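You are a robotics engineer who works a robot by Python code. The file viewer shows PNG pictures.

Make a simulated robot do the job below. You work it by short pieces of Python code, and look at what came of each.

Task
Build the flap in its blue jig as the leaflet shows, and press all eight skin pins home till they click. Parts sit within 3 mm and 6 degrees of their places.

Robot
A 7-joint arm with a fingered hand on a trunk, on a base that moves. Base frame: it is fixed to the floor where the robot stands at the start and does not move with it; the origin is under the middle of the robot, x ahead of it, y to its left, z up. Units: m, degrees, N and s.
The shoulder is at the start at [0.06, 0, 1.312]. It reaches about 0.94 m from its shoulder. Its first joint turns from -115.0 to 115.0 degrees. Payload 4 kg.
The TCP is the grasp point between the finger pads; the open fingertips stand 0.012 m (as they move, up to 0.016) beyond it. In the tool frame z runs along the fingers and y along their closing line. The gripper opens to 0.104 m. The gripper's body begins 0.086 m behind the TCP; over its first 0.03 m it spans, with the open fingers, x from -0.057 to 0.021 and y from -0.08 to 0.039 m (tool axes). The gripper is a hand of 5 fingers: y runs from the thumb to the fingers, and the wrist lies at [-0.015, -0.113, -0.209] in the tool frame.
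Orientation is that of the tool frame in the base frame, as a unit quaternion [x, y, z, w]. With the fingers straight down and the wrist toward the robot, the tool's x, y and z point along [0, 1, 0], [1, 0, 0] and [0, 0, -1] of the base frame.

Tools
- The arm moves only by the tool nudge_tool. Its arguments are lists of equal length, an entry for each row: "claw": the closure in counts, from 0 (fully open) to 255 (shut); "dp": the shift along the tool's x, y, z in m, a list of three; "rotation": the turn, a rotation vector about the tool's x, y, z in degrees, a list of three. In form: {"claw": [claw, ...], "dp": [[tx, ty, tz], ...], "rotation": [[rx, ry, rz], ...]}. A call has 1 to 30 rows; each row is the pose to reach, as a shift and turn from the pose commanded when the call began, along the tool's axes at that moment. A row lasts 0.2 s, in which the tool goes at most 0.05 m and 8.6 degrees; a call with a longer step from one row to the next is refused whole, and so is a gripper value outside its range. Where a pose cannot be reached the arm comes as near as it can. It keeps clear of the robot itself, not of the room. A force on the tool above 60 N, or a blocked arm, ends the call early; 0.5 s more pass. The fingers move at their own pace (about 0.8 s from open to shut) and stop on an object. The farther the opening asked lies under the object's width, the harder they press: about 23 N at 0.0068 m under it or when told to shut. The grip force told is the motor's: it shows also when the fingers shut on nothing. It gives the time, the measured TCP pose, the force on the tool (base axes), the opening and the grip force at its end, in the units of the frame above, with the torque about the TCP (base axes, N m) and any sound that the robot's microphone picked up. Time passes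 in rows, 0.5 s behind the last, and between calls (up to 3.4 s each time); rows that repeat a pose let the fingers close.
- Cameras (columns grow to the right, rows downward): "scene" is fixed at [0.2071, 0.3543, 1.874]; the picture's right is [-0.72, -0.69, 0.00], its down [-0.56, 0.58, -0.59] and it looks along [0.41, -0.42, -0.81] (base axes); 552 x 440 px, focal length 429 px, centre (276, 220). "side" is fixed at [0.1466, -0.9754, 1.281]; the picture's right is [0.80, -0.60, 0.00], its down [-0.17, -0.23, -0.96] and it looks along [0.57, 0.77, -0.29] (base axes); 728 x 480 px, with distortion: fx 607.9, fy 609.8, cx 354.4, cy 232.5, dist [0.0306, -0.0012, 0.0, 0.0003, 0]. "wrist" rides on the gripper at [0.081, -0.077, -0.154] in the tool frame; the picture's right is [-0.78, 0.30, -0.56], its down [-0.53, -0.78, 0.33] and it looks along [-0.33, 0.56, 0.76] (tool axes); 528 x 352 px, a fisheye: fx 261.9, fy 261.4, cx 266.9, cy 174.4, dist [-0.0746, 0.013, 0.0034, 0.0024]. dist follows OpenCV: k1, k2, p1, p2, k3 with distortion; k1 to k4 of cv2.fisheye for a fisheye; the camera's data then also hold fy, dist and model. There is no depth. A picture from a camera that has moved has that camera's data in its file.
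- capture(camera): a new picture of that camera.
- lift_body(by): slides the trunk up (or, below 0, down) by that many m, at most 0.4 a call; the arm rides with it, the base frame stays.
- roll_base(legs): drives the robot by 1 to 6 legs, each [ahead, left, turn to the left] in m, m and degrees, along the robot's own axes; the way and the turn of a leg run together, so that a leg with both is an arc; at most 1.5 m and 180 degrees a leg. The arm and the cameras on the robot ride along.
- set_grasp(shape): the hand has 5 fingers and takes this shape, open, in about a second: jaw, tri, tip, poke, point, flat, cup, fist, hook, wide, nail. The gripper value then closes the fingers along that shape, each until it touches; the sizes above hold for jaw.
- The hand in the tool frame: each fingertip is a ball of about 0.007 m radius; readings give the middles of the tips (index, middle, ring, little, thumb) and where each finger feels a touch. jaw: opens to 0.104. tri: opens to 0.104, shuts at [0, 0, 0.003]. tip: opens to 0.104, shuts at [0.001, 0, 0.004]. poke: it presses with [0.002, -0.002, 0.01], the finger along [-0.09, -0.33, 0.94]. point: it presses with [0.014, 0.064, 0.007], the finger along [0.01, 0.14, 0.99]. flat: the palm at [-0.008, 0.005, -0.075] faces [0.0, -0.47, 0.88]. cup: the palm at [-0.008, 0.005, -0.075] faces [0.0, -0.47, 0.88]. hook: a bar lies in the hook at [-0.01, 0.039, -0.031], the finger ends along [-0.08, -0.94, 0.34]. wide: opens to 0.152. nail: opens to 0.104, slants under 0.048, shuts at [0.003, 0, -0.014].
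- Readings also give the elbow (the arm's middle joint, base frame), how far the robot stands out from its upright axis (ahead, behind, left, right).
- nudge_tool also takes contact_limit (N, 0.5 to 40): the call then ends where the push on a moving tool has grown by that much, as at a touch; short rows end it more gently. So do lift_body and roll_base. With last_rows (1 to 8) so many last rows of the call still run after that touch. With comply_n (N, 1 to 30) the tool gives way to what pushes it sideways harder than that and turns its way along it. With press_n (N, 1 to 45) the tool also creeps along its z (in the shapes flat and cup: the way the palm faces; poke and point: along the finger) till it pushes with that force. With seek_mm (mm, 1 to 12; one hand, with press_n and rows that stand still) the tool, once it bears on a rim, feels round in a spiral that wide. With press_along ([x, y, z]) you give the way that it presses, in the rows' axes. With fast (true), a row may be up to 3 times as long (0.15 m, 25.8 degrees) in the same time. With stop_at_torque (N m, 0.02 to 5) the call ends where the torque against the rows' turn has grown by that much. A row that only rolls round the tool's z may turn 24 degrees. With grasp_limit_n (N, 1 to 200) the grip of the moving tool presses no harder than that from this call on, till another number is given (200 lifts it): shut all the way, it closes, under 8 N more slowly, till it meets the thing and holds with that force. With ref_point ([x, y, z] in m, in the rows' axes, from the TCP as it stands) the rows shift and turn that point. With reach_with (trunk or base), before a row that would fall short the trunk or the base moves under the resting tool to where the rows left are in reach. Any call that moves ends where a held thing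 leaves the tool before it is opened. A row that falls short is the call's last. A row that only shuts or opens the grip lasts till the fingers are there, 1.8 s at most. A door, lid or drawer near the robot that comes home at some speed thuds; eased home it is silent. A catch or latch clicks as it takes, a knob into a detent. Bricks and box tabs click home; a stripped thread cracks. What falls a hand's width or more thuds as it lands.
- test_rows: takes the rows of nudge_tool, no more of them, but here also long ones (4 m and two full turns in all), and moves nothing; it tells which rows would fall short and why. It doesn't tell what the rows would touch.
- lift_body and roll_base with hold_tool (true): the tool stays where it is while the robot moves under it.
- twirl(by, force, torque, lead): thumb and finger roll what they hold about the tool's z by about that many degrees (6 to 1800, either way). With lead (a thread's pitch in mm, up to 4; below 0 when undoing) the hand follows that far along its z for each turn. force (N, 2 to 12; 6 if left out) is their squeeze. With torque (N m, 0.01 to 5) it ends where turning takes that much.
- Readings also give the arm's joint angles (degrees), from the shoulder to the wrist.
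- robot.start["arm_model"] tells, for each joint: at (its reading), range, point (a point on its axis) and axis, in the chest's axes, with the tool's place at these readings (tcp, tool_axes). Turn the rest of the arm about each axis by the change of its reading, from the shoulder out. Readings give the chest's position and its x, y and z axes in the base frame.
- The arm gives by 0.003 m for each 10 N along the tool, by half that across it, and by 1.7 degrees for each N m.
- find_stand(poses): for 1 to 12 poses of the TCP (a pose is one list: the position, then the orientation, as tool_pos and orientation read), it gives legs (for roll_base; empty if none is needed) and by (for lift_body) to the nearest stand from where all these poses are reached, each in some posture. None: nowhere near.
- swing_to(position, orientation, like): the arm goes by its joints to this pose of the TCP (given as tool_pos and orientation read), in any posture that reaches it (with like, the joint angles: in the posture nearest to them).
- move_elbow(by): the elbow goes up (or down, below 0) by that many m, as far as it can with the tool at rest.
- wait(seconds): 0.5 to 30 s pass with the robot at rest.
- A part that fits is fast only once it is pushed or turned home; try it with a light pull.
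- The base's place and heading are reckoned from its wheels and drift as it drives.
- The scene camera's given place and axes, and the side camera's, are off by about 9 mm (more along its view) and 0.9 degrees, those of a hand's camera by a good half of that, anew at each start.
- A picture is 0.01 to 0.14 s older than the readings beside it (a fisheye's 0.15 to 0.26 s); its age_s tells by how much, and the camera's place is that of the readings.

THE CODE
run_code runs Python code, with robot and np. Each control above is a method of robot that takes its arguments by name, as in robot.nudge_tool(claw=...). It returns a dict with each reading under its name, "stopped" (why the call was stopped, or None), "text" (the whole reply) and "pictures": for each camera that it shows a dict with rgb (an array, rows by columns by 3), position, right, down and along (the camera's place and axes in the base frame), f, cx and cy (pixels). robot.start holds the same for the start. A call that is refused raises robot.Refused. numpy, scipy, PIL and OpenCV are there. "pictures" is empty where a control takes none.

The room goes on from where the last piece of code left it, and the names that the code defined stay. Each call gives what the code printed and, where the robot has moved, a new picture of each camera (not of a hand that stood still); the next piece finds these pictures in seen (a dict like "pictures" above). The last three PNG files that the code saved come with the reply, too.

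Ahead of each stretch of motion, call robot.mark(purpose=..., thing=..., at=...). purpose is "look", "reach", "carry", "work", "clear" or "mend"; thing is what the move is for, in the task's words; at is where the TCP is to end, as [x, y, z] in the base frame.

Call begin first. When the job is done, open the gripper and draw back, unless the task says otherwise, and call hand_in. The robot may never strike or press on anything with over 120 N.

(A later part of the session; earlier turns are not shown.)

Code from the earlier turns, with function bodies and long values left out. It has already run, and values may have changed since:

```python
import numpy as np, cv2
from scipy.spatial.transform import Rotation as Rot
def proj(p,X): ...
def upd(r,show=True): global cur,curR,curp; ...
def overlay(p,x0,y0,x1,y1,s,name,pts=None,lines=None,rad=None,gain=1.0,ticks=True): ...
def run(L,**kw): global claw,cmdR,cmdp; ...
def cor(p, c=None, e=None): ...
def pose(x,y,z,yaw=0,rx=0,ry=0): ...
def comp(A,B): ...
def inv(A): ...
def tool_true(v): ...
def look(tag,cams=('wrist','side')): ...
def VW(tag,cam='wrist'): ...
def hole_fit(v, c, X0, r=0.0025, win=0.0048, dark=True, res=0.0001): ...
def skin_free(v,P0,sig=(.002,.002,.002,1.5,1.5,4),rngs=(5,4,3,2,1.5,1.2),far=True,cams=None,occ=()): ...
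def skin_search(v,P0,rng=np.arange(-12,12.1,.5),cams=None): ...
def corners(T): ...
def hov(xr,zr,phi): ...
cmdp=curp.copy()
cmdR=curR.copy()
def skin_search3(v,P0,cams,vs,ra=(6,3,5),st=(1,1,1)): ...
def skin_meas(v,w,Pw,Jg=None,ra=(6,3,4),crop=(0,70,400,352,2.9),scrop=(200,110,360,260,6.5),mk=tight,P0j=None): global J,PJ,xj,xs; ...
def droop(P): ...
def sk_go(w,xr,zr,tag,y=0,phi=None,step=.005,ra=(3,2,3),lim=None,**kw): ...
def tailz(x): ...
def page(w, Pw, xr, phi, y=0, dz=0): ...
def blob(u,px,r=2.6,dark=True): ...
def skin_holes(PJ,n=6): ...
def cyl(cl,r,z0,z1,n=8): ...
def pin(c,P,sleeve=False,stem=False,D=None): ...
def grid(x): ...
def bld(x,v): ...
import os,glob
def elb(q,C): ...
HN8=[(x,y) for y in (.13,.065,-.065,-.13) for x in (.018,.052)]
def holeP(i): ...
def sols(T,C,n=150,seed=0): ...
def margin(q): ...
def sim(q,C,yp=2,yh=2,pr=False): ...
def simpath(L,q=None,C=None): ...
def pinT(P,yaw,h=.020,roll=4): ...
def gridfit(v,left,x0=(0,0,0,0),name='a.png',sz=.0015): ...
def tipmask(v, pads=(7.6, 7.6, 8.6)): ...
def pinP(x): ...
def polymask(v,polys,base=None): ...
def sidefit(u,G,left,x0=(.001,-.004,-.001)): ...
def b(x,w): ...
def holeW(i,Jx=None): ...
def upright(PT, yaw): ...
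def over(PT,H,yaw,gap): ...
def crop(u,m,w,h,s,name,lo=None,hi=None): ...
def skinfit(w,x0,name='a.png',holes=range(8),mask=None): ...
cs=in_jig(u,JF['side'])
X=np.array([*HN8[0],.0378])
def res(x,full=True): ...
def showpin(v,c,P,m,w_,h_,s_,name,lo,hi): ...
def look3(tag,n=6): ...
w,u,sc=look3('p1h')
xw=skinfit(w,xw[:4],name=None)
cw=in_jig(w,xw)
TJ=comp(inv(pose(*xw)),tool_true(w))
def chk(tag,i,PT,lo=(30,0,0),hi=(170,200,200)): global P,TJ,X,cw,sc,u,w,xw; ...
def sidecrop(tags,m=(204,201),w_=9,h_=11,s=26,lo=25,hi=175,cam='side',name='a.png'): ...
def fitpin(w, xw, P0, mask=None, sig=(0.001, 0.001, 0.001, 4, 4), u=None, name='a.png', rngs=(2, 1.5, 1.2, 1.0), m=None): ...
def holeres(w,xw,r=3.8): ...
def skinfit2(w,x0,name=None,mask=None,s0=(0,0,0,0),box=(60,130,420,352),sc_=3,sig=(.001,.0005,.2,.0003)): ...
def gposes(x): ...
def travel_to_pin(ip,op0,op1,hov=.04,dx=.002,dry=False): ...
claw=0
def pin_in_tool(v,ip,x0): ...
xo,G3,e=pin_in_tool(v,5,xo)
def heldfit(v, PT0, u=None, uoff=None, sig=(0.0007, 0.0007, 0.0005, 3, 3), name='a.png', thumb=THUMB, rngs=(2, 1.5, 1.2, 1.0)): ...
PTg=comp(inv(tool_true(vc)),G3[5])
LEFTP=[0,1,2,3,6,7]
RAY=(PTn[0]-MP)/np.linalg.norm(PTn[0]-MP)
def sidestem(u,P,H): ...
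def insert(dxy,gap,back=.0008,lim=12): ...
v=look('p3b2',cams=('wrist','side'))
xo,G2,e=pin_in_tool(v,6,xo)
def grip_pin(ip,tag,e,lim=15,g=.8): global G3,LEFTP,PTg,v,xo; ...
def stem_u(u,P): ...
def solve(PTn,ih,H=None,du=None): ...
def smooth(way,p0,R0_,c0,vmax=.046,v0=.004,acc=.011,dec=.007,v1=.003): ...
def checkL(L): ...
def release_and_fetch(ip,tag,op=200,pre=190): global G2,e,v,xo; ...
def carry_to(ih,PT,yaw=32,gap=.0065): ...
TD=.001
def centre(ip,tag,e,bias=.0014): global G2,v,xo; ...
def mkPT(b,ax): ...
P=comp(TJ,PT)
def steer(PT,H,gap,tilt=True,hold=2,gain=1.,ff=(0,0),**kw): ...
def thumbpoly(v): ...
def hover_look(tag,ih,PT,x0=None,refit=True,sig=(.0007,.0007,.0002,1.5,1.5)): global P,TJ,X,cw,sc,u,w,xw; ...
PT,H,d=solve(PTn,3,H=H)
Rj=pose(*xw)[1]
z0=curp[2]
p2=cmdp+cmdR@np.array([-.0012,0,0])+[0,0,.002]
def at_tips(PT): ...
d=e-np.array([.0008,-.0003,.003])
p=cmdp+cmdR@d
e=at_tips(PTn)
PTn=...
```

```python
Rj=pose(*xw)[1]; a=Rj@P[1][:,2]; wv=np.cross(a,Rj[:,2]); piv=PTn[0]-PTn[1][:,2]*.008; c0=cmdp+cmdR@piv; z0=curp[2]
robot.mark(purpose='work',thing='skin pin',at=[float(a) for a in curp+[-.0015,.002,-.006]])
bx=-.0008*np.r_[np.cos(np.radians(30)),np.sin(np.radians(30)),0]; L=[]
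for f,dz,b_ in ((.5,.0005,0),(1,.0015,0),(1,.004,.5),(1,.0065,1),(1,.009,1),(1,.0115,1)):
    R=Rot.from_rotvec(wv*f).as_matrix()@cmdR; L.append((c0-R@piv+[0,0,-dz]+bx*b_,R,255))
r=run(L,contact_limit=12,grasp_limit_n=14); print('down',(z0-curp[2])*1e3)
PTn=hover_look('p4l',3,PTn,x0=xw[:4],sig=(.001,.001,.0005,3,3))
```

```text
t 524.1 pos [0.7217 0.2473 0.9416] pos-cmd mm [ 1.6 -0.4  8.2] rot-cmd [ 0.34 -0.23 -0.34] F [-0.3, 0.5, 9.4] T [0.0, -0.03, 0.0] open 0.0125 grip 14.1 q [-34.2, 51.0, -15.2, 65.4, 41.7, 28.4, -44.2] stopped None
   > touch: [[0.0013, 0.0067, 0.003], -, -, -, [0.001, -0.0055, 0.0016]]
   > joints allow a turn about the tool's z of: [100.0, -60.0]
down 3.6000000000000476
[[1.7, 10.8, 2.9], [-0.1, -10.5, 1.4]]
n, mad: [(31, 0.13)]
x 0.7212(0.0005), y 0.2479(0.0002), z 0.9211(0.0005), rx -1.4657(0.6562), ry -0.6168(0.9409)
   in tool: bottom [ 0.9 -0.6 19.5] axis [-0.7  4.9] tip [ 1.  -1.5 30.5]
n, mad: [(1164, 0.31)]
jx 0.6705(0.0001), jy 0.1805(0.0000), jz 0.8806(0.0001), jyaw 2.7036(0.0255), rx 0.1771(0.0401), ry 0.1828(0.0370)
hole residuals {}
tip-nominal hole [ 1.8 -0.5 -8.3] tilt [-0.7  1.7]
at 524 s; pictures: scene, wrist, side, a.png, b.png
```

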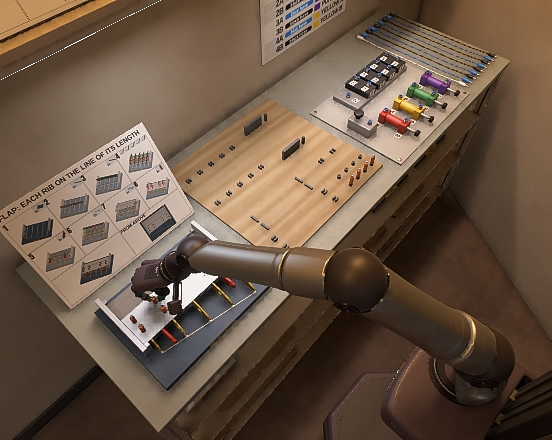

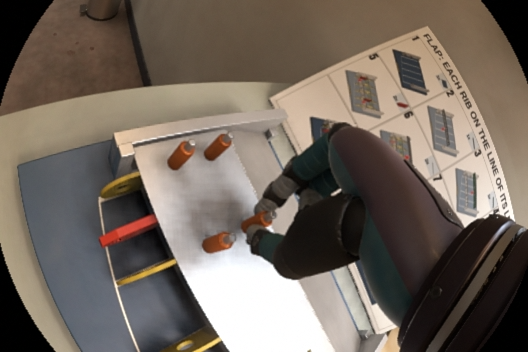

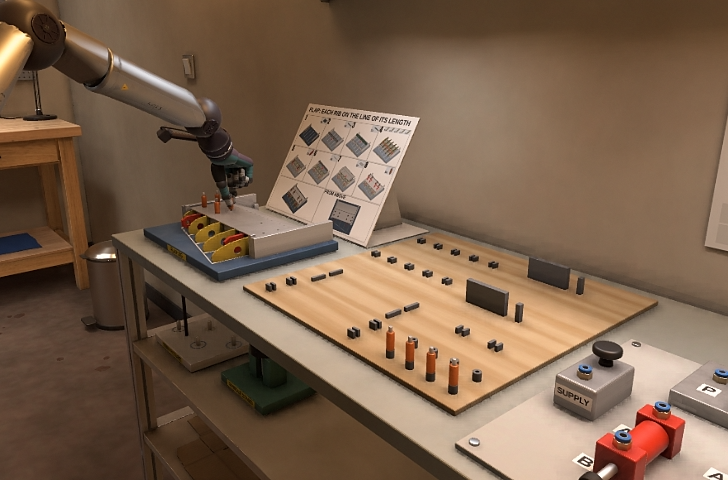

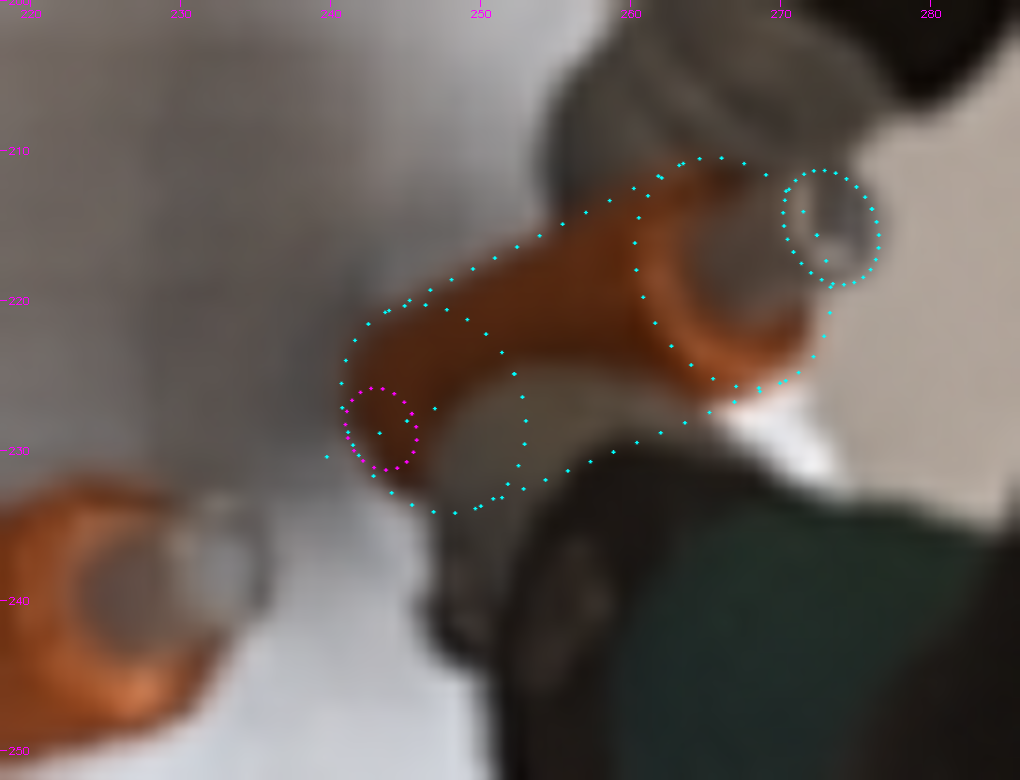

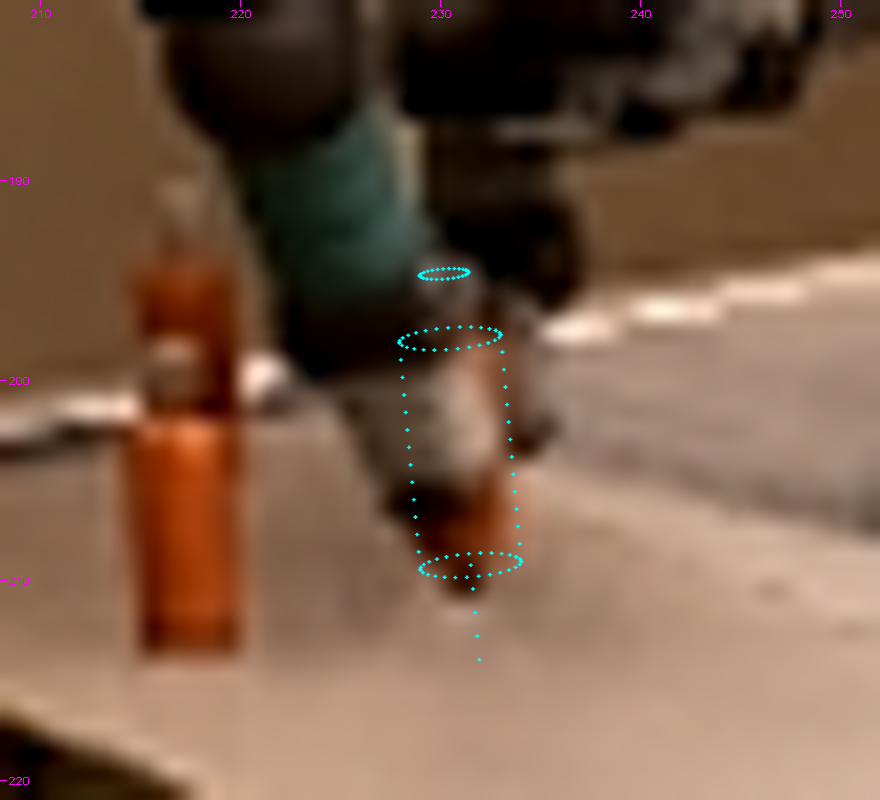

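```python
p=cmdp.copy(); r=run([(p+[-.0002*k,0,-.002*k],cmdR,255) for k in (1,2)],contact_limit=7)
PTn=hover_look('p4m',3,PTn,x0=xw[:4],sig=(.001,.001,.0005,3,3))
```

```text
t 524.8 pos [0.7209 0.2475 0.9374] pos-cmd mm [ 1.2 -0.2  8. ] rot-cmd [ 0.34 -0.23 -0.34] F [-0.6, -1.4, 12.3] T [0.02, -0.01, -0.02] open 0.0125 grip 13.6 q [-34.0, 51.4, -14.8, 65.4, 41.8, 27.9, -44.5] stopped None
   > touch: [[0.0008, 0.0058, 0.003], -, -, -, [0.0015, -0.0049, 0.0017]]
   > joints allow a turn about the tool's z of: [100.0, -60.0]
   > heard: snap
[[2.0, 9.7, 2.8], [-0.1, -10.5, 1.4]]
n, mad: [(32, 0.11)]
x 0.7214(0.0004), y 0.2484(0.0002), z 0.9171(0.0005), rx -1.3187(0.6726), ry -0.4598(0.8965)
   in tool: bottom [ 0.6 -0.4 19.5] axis [-0.7  5. ] tip [ 0.8 -1.3 30.5]
n, mad: [(1157, 0.34)]
jx 0.6708(0.0001), jy 0.1813(0.0000), jz 0.8816(0.0001), jyaw 2.8849(0.0271), rx 0.2426(0.0412), ry 0.2655(0.0375)
hole residuals {}
tip-nominal hole [  1.9  -0.8 -13.4] tilt [-0.7  1.6]
at 525 s; pictures: scene, wrist, side, a.png, b.png
```

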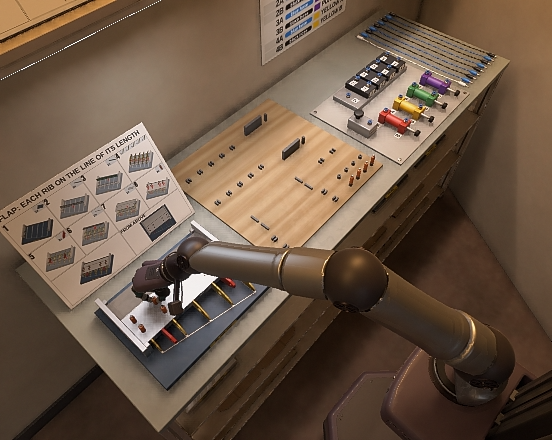

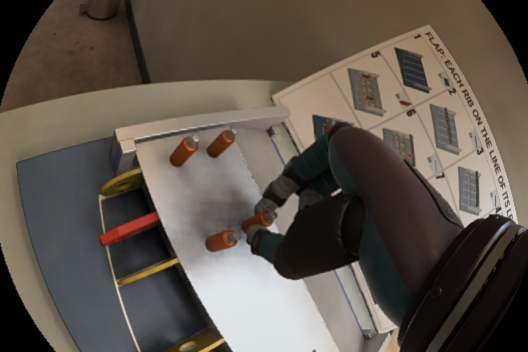

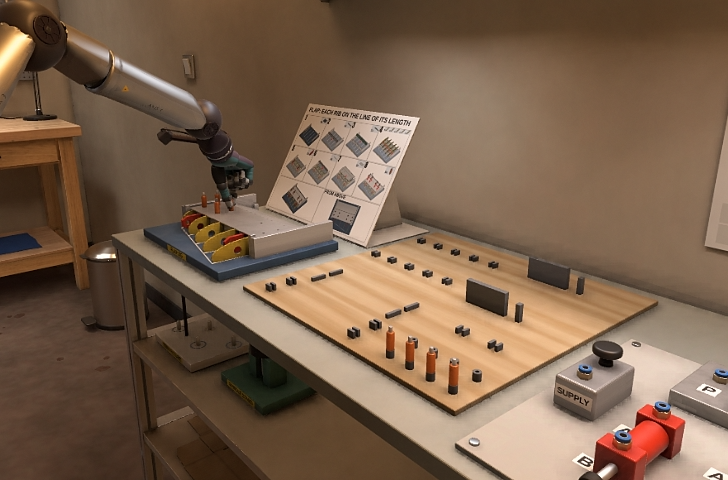

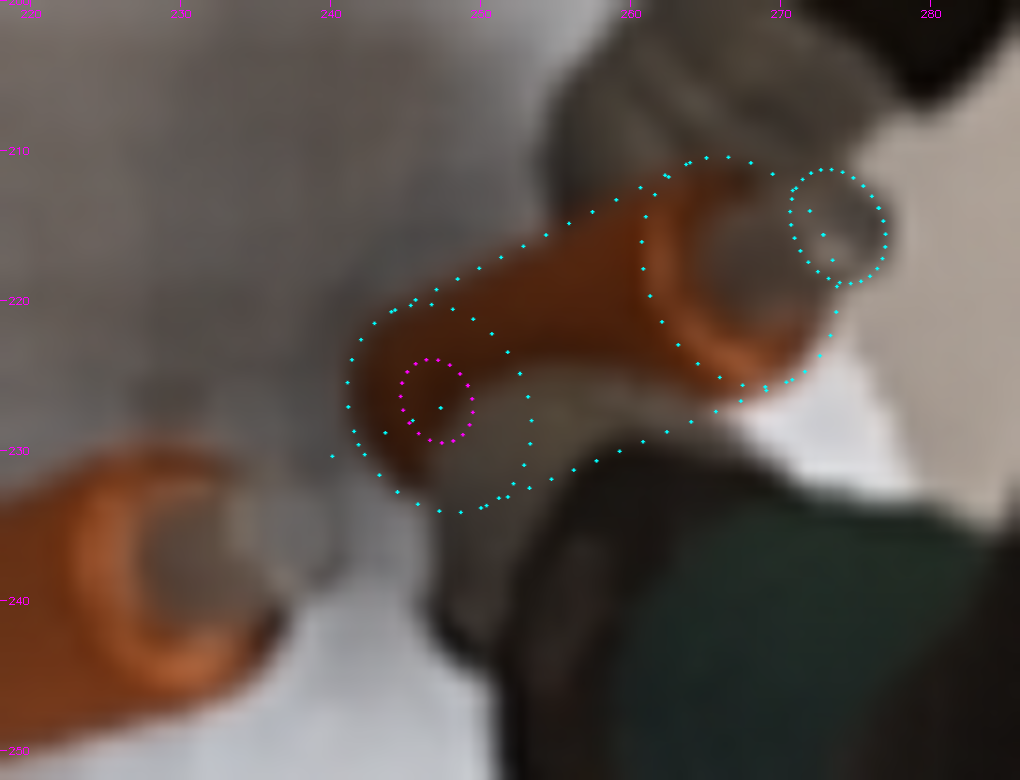

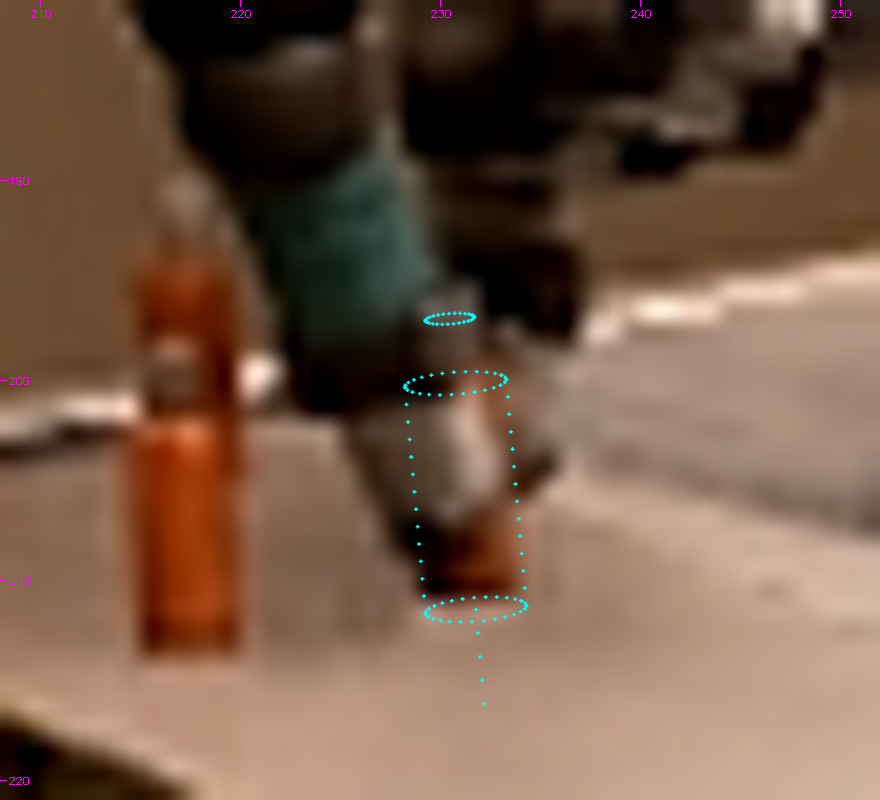

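```python
DONE=[0,1,2,3]; PICKOFF=np.array([.0003,.0008,-.0005]); PY=np.array([.0009,-.0002,.003]); TGT=np.array([.0009,-.0003,.002])
def centre(ip,tag,e,bias=.0012):
    global v,xo,G2
    for k in range(2):
        d=e-TGT
        if abs(d[0])<.0008 and abs(d[1])<.0016: break
        if k==0: d[0]-=np.clip(d[0]*.5,0,bias)
        d[1]*=.7; d[2]*=.5 if abs(d[2])>.001 else 0
        p=cmdp+cmdR@d; print('   centre',(d*1e3).round(1))
        r=run([(p,cmdR,max(claw,197+5*k)),(p,cmdR,max(claw,197+5*k))]); v=look(tag+str(k),cams=('wrist','side')); xo,G2,e=pin_in_tool(v,ip,xo)
    return e
def grip_pin(ip,tag,lim=9):
    global v,xo,G3,PTg,LEFTP
    p=cmdp.copy()
    r=run([(p,cmdR,215),(p,cmdR,255),(p,cmdR,255)],grasp_limit_n=lim)
    v=look(tag,cams=('wrist','side')); xo,G3,e2=pin_in_tool(v,ip,xo); os.replace('b.png','c.png')
    PTg=comp(inv(tool_true(v)),G3[ip]); t=np.array(cur['fingertips'])[[0,4]]
    ok=cur['grip_force']>lim*.7 and abs(e2[0]-TGT[0])<.0011 and abs(t[0,1]-t[1,1]-.022)<.003
    if ok: LEFTP=[i for i in LEFTP if i!=ip]
    PTg=(PTg[0]+RAY*TD,PTg[1]); print('   ok',ok,(PTg[0]*1e3).round(1)); return ok
r=release_and_fetch(0,'p5b')
u=VW('p5b','side'); overlay(cor(u),170,175,300,250,8,'c.png',gain=1.3);
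```

```text
t 526.5 pos [0.7193 0.2479 0.9725] pos-cmd mm [-1.   0.3 -0.9] rot-cmd [ 0.22  0.07 -0.24] F [0.0, -0.6, -0.8] T [0.02, -0.03, -0.02] open 0.0203 grip 0.1 q [-35.1, 48.5, -17.1, 64.3, 39.3, 32.4, -40.9] stopped None
   > joints allow a turn about the tool's z of: [100.0, -60.0]
24 q end [ 31.  46. -14.  84.  71.  38. -94.   0.] min|q6| 27.0 err 0.0 margin 43.0
t 532.1 pos [ 0.6346 -0.4149  0.9041] pos-cmd mm [-0.6  0.9  1.3] rot-cmd [-0.05  0.23  0.19] F [-0.8, 0.3, -0.1] T [0.03, -0.01, -0.01] open 0.0267 grip 0.1 q [29.3, 45.3, -16.3, 84.0, 72.1, 39.1, -94.3] stopped None
   > mean force: [-0.1, -0.01, -0.18]
   > joints allow a turn about the tool's z of: [180.0, -100.0]
n, mad: [(66, 0.12)]
dx 0.0006(0.0004), dy 0.0044(0.0003), dz 0.0017(0.0008), yaw 0.3632(0.1525)
pin at tip height in tool [1.6 1.  3.9] tips [[-0.4, 20.4, 4.3], [0.0, -20.9, 2.7]]
at 532 s; pictures: scene, wrist, side, a.png, b.png, c.png
```

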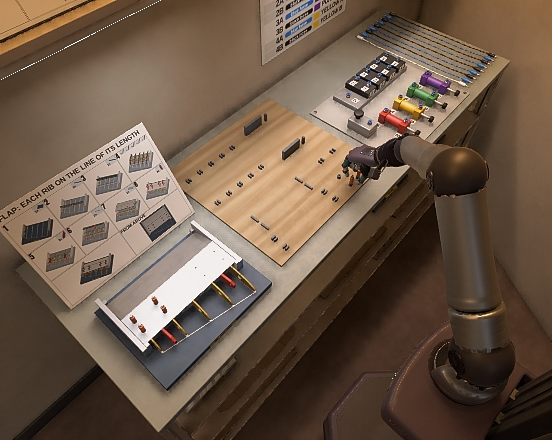

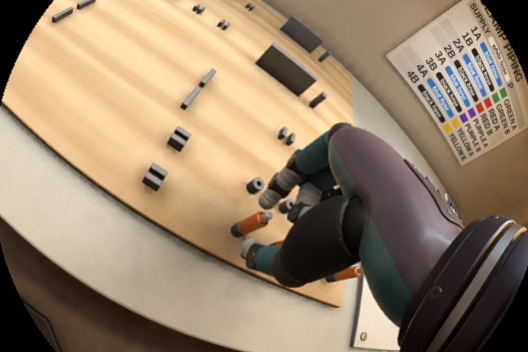

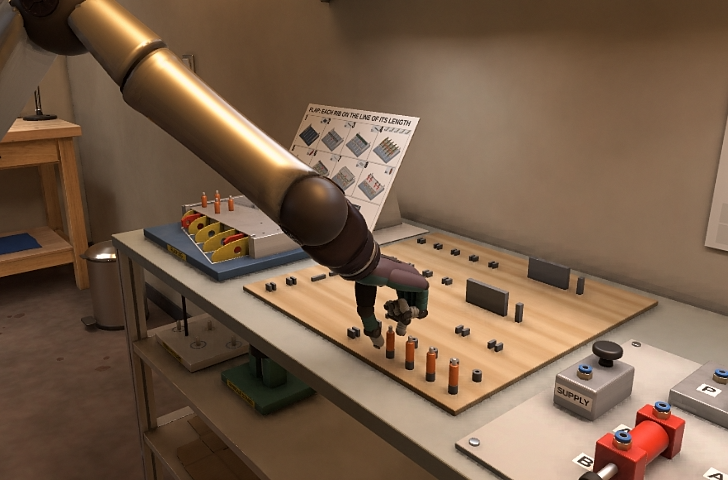

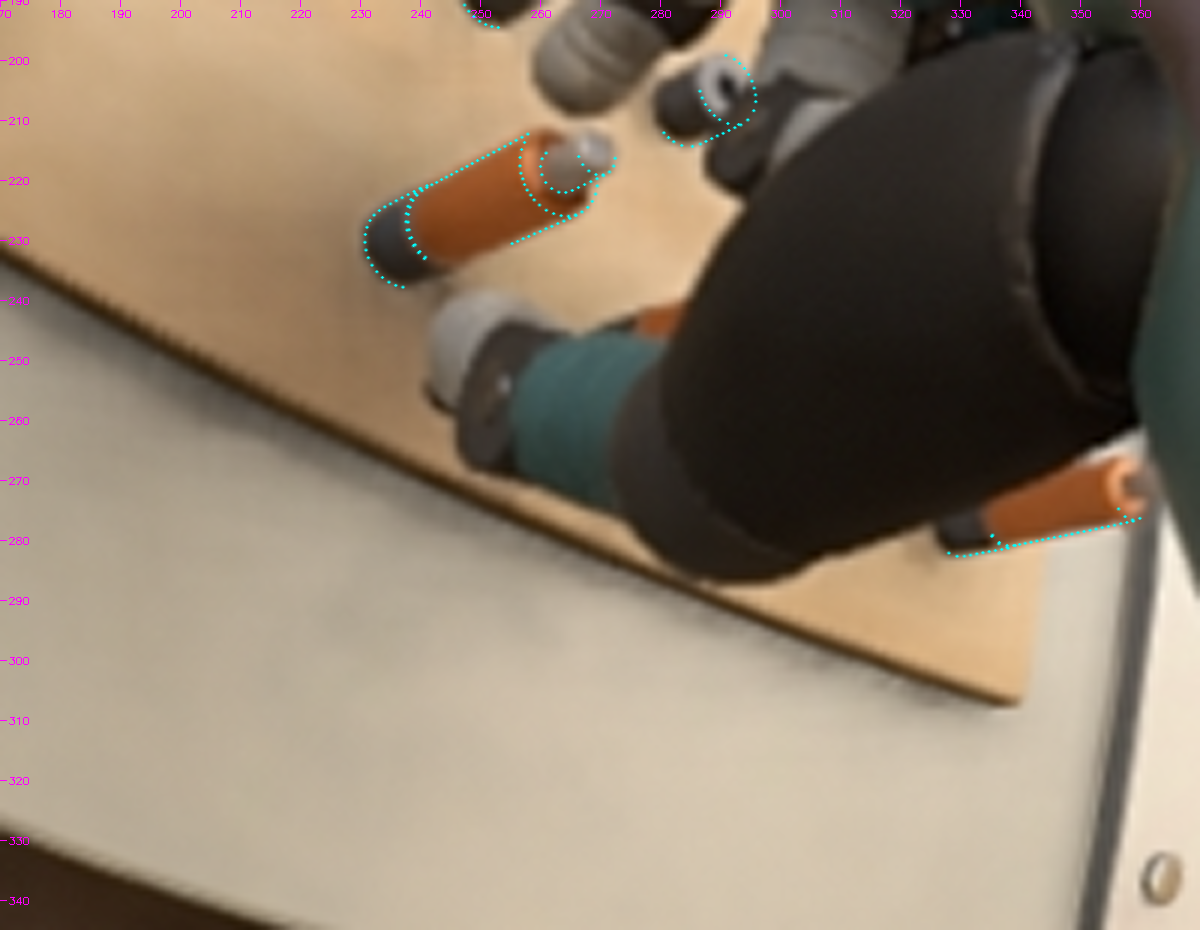

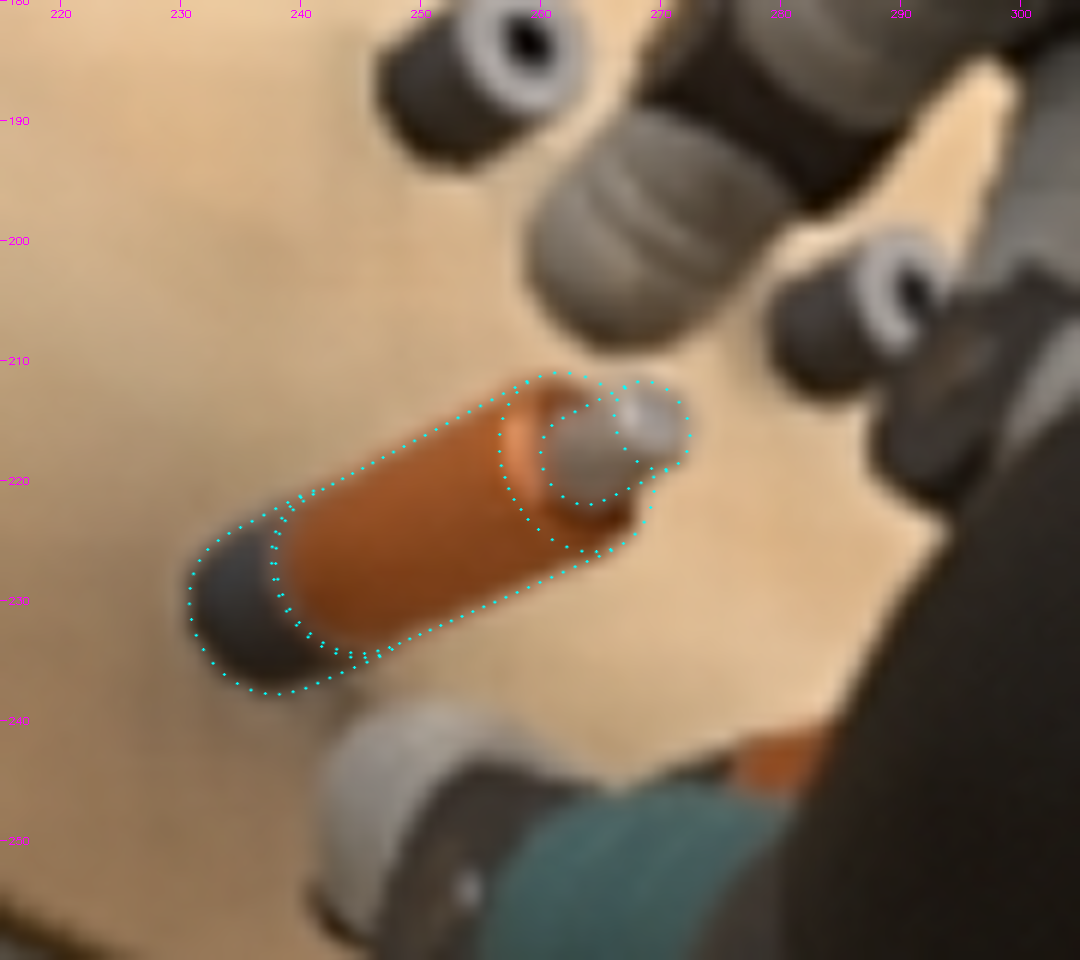

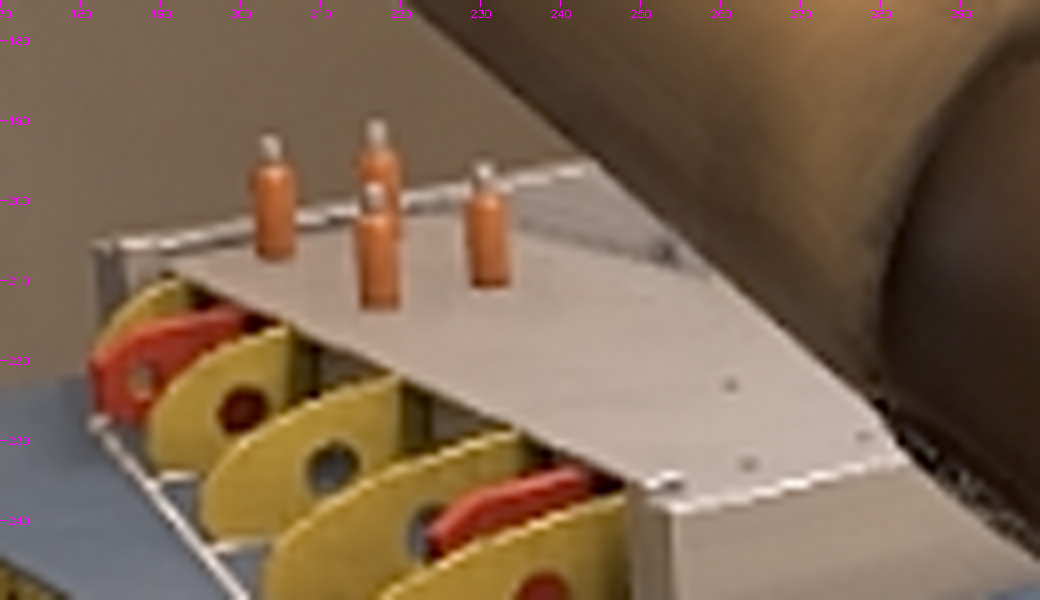

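```python
e=centre(0,'p5b',e)
if grip_pin(0,'p5c'):
    r=carry_to(4,PTg,yaw=42); PTn=hover_look('p5e',4,PTg); PT,H,d=solve(PTn,4)
```

```text
t 534.3 pos [ 0.6346 -0.4149  0.904 ] pos-cmd mm [-0.6  0.9  1.2] rot-cmd [-0.05  0.23  0.19] F [0.6, -0.5, 0.1] T [-0.02, 0.01, -0.04] open 0.006 grip 9.0 q [29.3, 45.3, -16.3, 84.1, 72.1, 39.1, -94.3] stopped None
   > mean force: [0.12, 0.02, 0.15]
   > touch: [[-0.0003, 0.0051, 0.0036], -, -, -, [0.0009, -0.006, 0.0021]]
   > joints allow a turn about the tool's z of: [180.0, -100.0]
n, mad: [(43, 0.13)]
dx 0.0003(0.0005), dy 0.0031(0.0003), dz 0.0019(0.0008), yaw 0.4139(0.1809)
pin at tip height in tool [0.3 0.7 3.7] tips [[0.8, 9.9, 4.1], [0.5, -11.5, 2.9]]
   ok True [-0.1 -0.7 23.4]
22 q end [-18.  38.  -7.  84.  53.  29. -69.   0.] min|q6| 29.0 err 0.0 margin 47.0
t 539.7 pos [0.692  0.117  0.9605] pos-cmd mm [1.4 1.1 0.1] rot-cmd [-0.14 -0.15 -0.21] F [-0.4, -0.2, -0.8] T [0.04, 0.0, -0.02] open 0.006 grip 8.6 q [-17.6, 38.0, -6.3, 84.3, 51.9, 28.5, -68.1] stopped None
   > mean force: [-0.25, 0.13, -0.16]
   > touch: [[0.0005, 0.0063, 0.0042], -, -, -, [0.0007, -0.006, 0.003]]
   > joints allow a turn about the tool's z of: [150.0, -100.0]
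[[0.8, 9.9, 4.1], [0.5, -11.5, 2.9]]
n, mad: [(26, 0.22)]
x 0.6919(0.0004), y 0.1159(0.0003), z 0.9362(0.0002), rx -0.0146(0.7636), ry -0.6880(0.8854)
   in tool: bottom [-0.8 -1.  23.4] axis [0.3 4.5] tip [-0.8 -1.9 34.4]
n, mad: [(1661, 0.3)]
jx 0.6707(0.0000), jy 0.1800(0.0000), jz 0.8809(0.0001), jyaw 2.6588(0.0209), rx -0.0910(0.0382), ry 0.0359(0.0361)
hole residuals {6: array([-0.31, -0.46])}
tip-nominal hole [ 0.4 -0.4  6.4] tilt [-0.7 -0. ]
   stem rows [[-0.37, 108.5], [-0.24, 138.25], [-0.3, 53.25]]
   hole wrist [-0.4  -0.52  0.  ] side says -7.71 -> [-3.1  -0.41  0.  ]
   depth corr -1.1 tip-hole [2.9 0.  7.3]
at 540 s; pictures: scene, wrist, side, c.png, a.png, b.png
```

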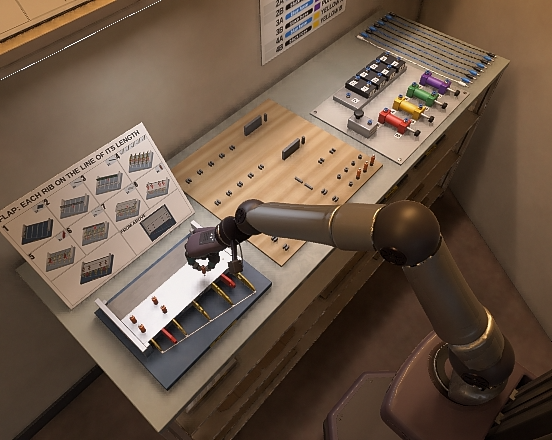

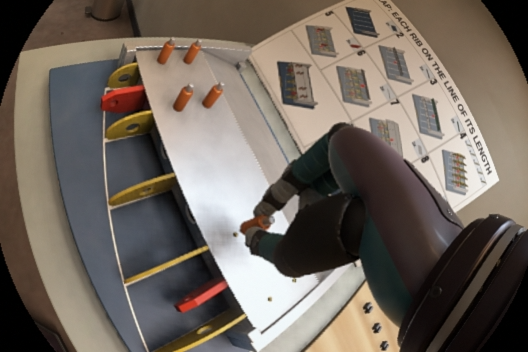

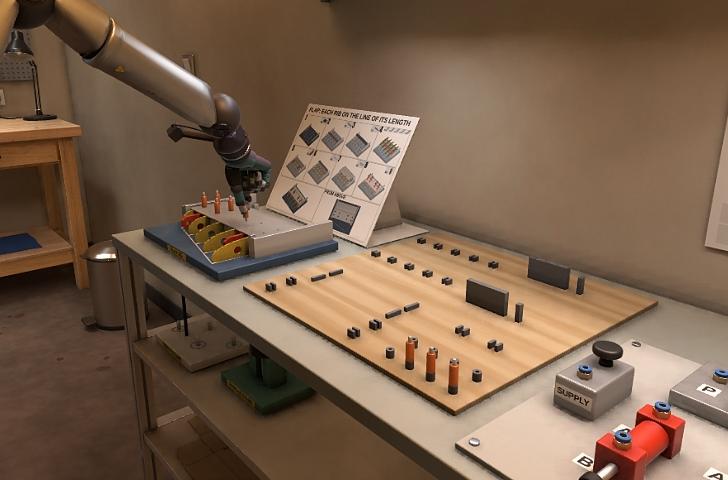

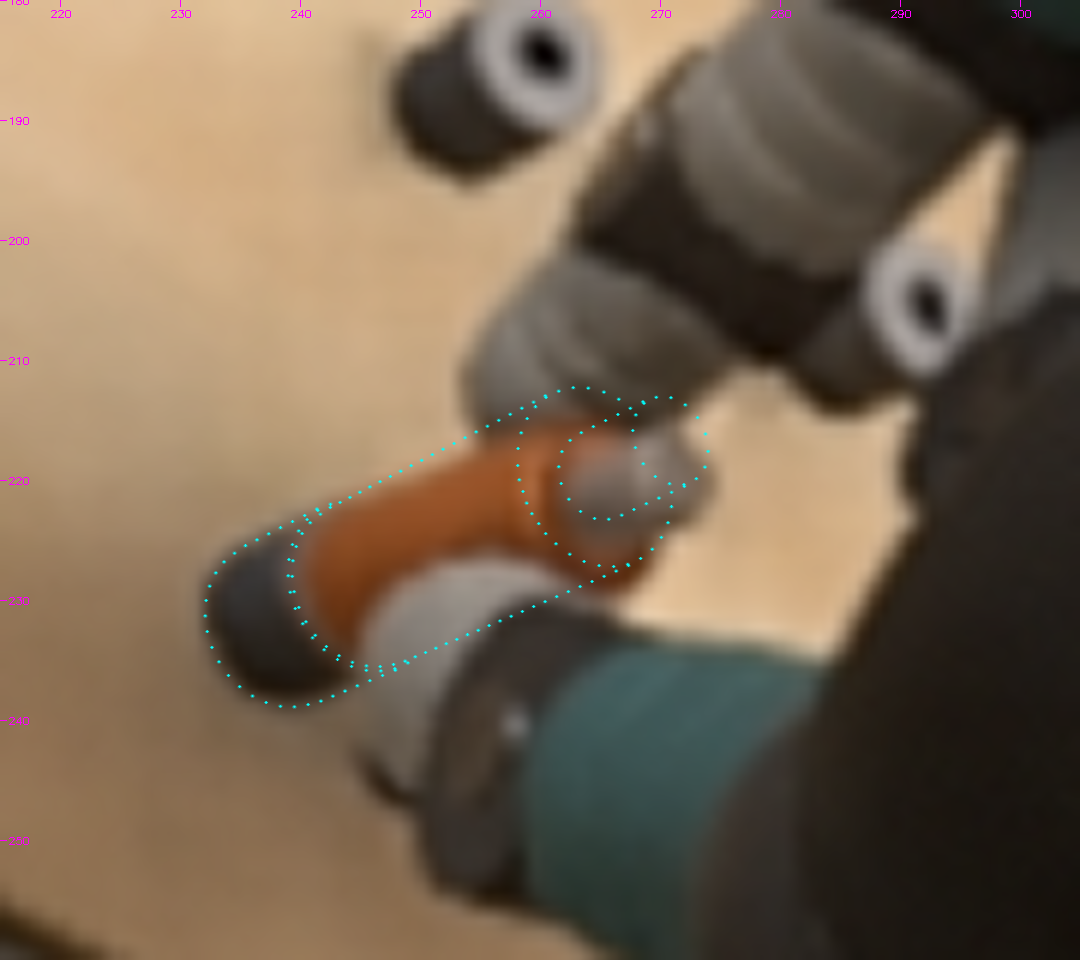

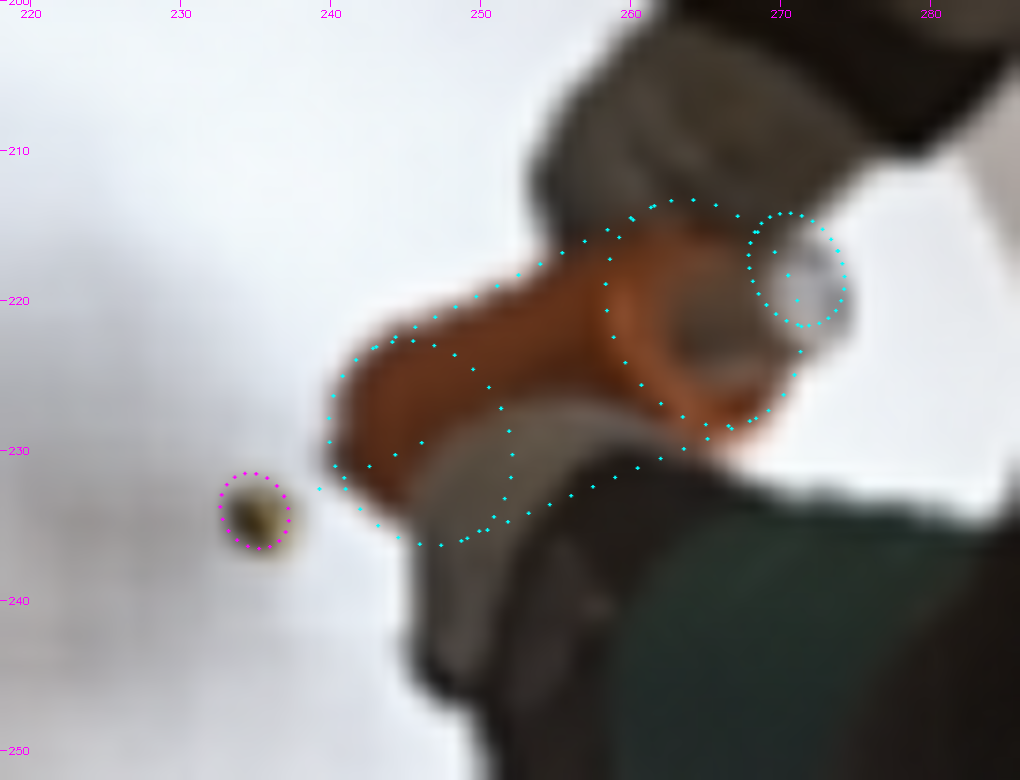

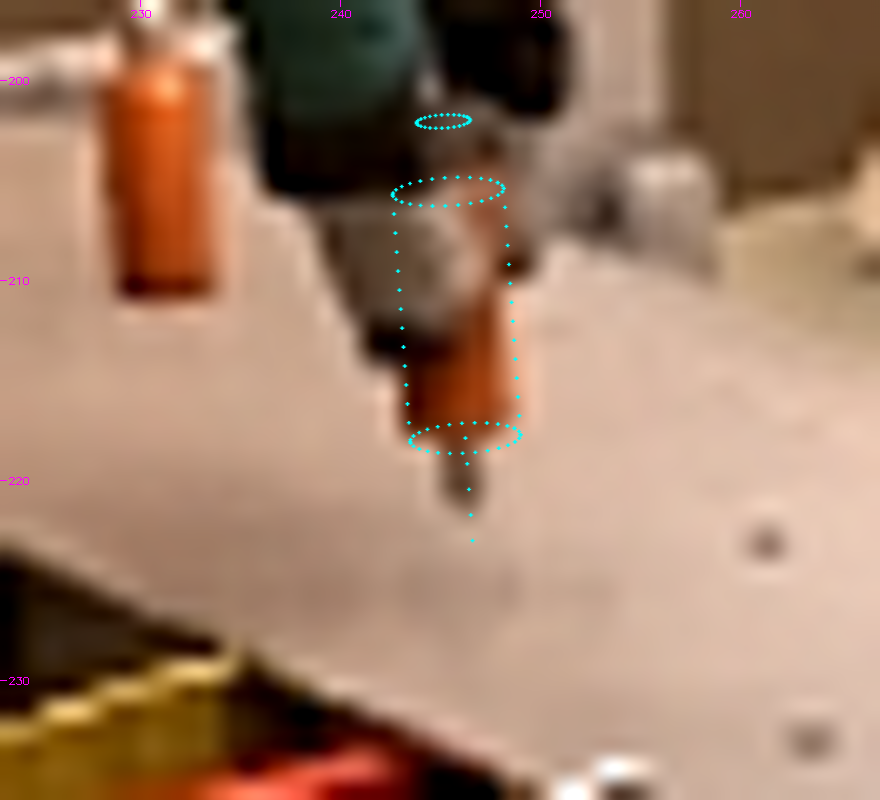

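```python
PTn=heldfit(w,mkPT((-.2,-1.4,22.5),(-.5,3)),sig=(.0007,.0007,.0002,4,4),thumb=thumbpoly(w),name='a.png')
for i in (5,6,7):
    X_=np.array([HN8[i][0],HN8[i][1]+.0002,.0378]); px=proj(cs,X_)[0]; print(i,'side residual mm',((blob(u,px,r=2.2)-px)*np.linalg.norm(cs['position']-X_)/608*1e3).round(2))
print('outline fit',[(hole_fit(w,cw,np.array([HN8[i][0],HN8[i][1]+.0002,.0378]),r=.0022,win=.0042)[0]-[HN8[i][0],HN8[i][1]+.0002,0]).round(5)*1e3 for i in (4,6,7)])
H=X+[.0002,-.0006,0]; PT,H,d=solve(PTn,4,H=H); P=comp(TJ,PT); print('tilt',np.degrees(P[1][:2,2]))
```

```text
n, mad: [(27, 0.2)]
x 0.6914(0.0004), y 0.1160(0.0003), z 0.9371(0.0002), rx 0.5985(0.7938), ry -1.3750(0.9897)
   in tool: bottom [-0.3 -1.2 22.5] axis [0.3 3.6] tip [-0.4 -1.9 33.5]
5 side residual mm [1.03 0.44]
6 side residual mm [ 1.23 -0.23]
7 side residual mm [ 1.03 -0.4 ]
outline fit [array([-0.  , -0.43,  1.87]), array([-0.31, -0.68,  2.01]), array([0.7 , 0.79, 3.23])]
   stem rows [[-0.12, 108.5], [-0.01, 138.25], [-0.06, 53.25]]
   depth corr -0.2 tip-hole [-0.3  0.5  7.5]
tilt [-1.4451 -0.6263]
at 540 s; pictures: a.png
```

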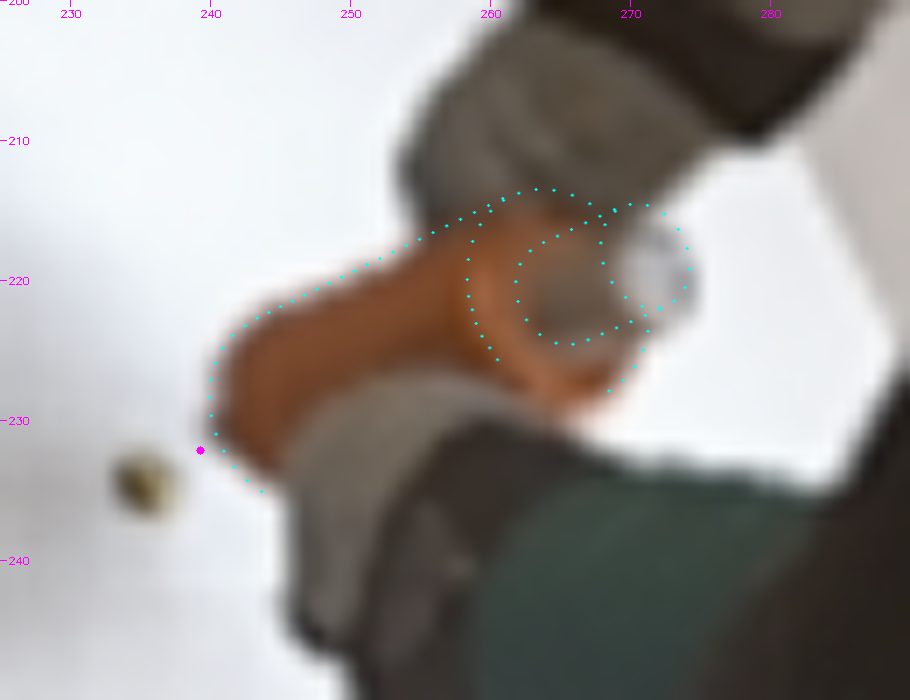

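```python
def insert(dxy,gap,back=.0008,lim=13,grip=14):
    Rj=pose(*xw)[1]; p=cmdp+Rj@np.r_[dxy,0]; z0=curp[2]
    robot.mark(purpose='work',thing='skin pin',at=[float(a) for a in np.r_[p[:2],z0-gap-.011]])
    n=int(np.ceil((gap+.0065)/.0022))
    r=run([(p+[0,0,-(gap+.0065)*k/n],cmdR,255) for k in np.r_[.5,np.arange(1,n+1)]],contact_limit=3.5)
    dep=z0-curp[2]-gap; print('   depth at first resistance mm',round(dep*1e3,1))
    if dep<.0025 or 'snap' in r['text']: return r
    p=cmdp.copy(); lag=curp[2]-cmdp[2]; D=.011-dep-lag+.0085; n=int(np.ceil(D/.0025)); bx=-back*np.r_[np.cos(np.radians(20)),np.sin(np.radians(20)),0]
    r=run([(p+bx*min(k/2,1)+[0,0,-D*k/n],cmdR,255) for k in range(1,n+1)],contact_limit=lim,grasp_limit_n=grip)
    print('   depth mm',round((z0-curp[2]-gap)*1e3,1)); return r
def finish(tag,ih,PT,H,ff=(.0003,.0008),tol=.0011):
    r=steer(PT,H,.002,ff=ff,hold=2)
    for k in range(2):
        PTn=hover_look(tag+'f%d'%k,ih,PT,x0=xw[:4],refit=False); PT,H,d=solve(PTn,ih,H=H)
        if np.hypot(*d[:2])<tol or k==1: break
        r=steer(PT,H,.0017,tilt=False,hold=1,gain=.85)
    os.replace('a.png','c.png')
    if np.hypot(*d[:2])>=tol: return PT,None
    r=insert(-d[:2]*.7,d[2]+.0005); hover_look(tag+'h',ih,PT,x0=xw[:4],refit=False); return PT,r
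H=X+[.00055,-.0005,0]
PT,r=finish('p5',4,PT,H)
```

```text
steer mm [ 0.9  0.4 -5.5] deg [-0.7  1.4 -0. ]
t 540.5 pos [0.6924 0.1166 0.9558] pos-cmd mm [ 0.  -0.2  0.8] rot-cmd [-0.09  0.1  -0.14] F [-0.2, 0.2, 0.0] T [-0.01, 0.01, -0.02] open 0.006 grip 9.3 q [-18.8, 39.2, -8.0, 82.6, 50.0, 30.3, -65.4] stopped None
   > mean force: [0.31, 0.65, -0.33]
   > touch: [[0.0001, 0.0054, 0.0047], -, -, -, [0.0017, -0.0061, 0.0026]]
   > joints allow a turn about the tool's z of: [150.0, -90.0]
[[0.8, 9.9, 4.1], [0.5, -11.5, 2.9]]
n, mad: [(1698, 0.3)]
jx 0.6719(0.0000), jy 0.1822(0.0000), jz 0.8813(0.0001), jyaw 2.5602(0.0196), rx -0.0338(0.0372), ry 0.0011(0.0352)
hole residuals {6: array([ 0.31, -0.7 ])}
tip-nominal hole [ 0.1 -1.1  3. ] tilt [0.1 0.1]
   stem rows [[-0.01, 133.5], [0.01, 114.25], [0.04, 53.75]]
   depth corr 0.0 tip-hole [-0.4 -0.6  3. ]
t 542.5 pos [0.6961 0.1177 0.9479] pos-cmd mm [0. 0. 0.] rot-cmd [-0.09  0.09 -0.03] F [0.7, 0.5, 0.0] T [0.04, 0.02, -0.03] open 0.0051 grip 9.5 q [-18.2, 40.2, -7.2, 82.4, 50.4, 29.6, -66.1] stopped stopped in row 6: the force on the tool changed by as much as was asked; the commanded pose now lies on the row's line, as far along as the tool got
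   > touch: [[0.0023, 0.0047, 0.0033], -, -, -, [-0.0008, -0.0063, 0.0033]]
   > joints allow a turn about the tool's z of: [150.0, -100.0]
   > stopped in row 6: the force on the tool changed by as much as was asked; the commanded pose now lies on the row's line, as far along as the tool got
   depth at first resistance mm 4.4
t 544.2 pos [0.6928 0.117  0.9391] pos-cmd mm [-2.5 -0.4  6.3] rot-cmd [-0.03 -0.31 -0.04] F [-1.6, 0.4, 8.3] T [-0.06, 0.01, 0.03] open 0.0059 grip 14.0 q [-17.3, 40.9, -5.9, 82.9, 51.4, 28.1, -67.8] stopped None
   > touch: [[0.0016, 0.0051, 0.0028], -, -, -, [0.0022, -0.0066, 0.0028]]
   > joints allow a turn about the tool's z of: [150.0, -100.0]
   > heard: snap
   depth mm 13.2
[[0.9, 6.9, 4.4], [1.0, -10.0, 2.0]]
n, mad: [(1733, 0.31)]
jx 0.6712(0.0000), jy 0.1806(0.0000), jz 0.8815(0.0001), jyaw 2.6456(0.0197), rx -0.0528(0.0349), ry -0.1414(0.0347)
hole residuals {6: array([-0.25, -0.34])}
tip-nominal hole [  1.5  -0.9 -12.8] tilt [-0. -0.]
at 544 s; pictures: scene, wrist, side, c.png, a.png, b.png
```

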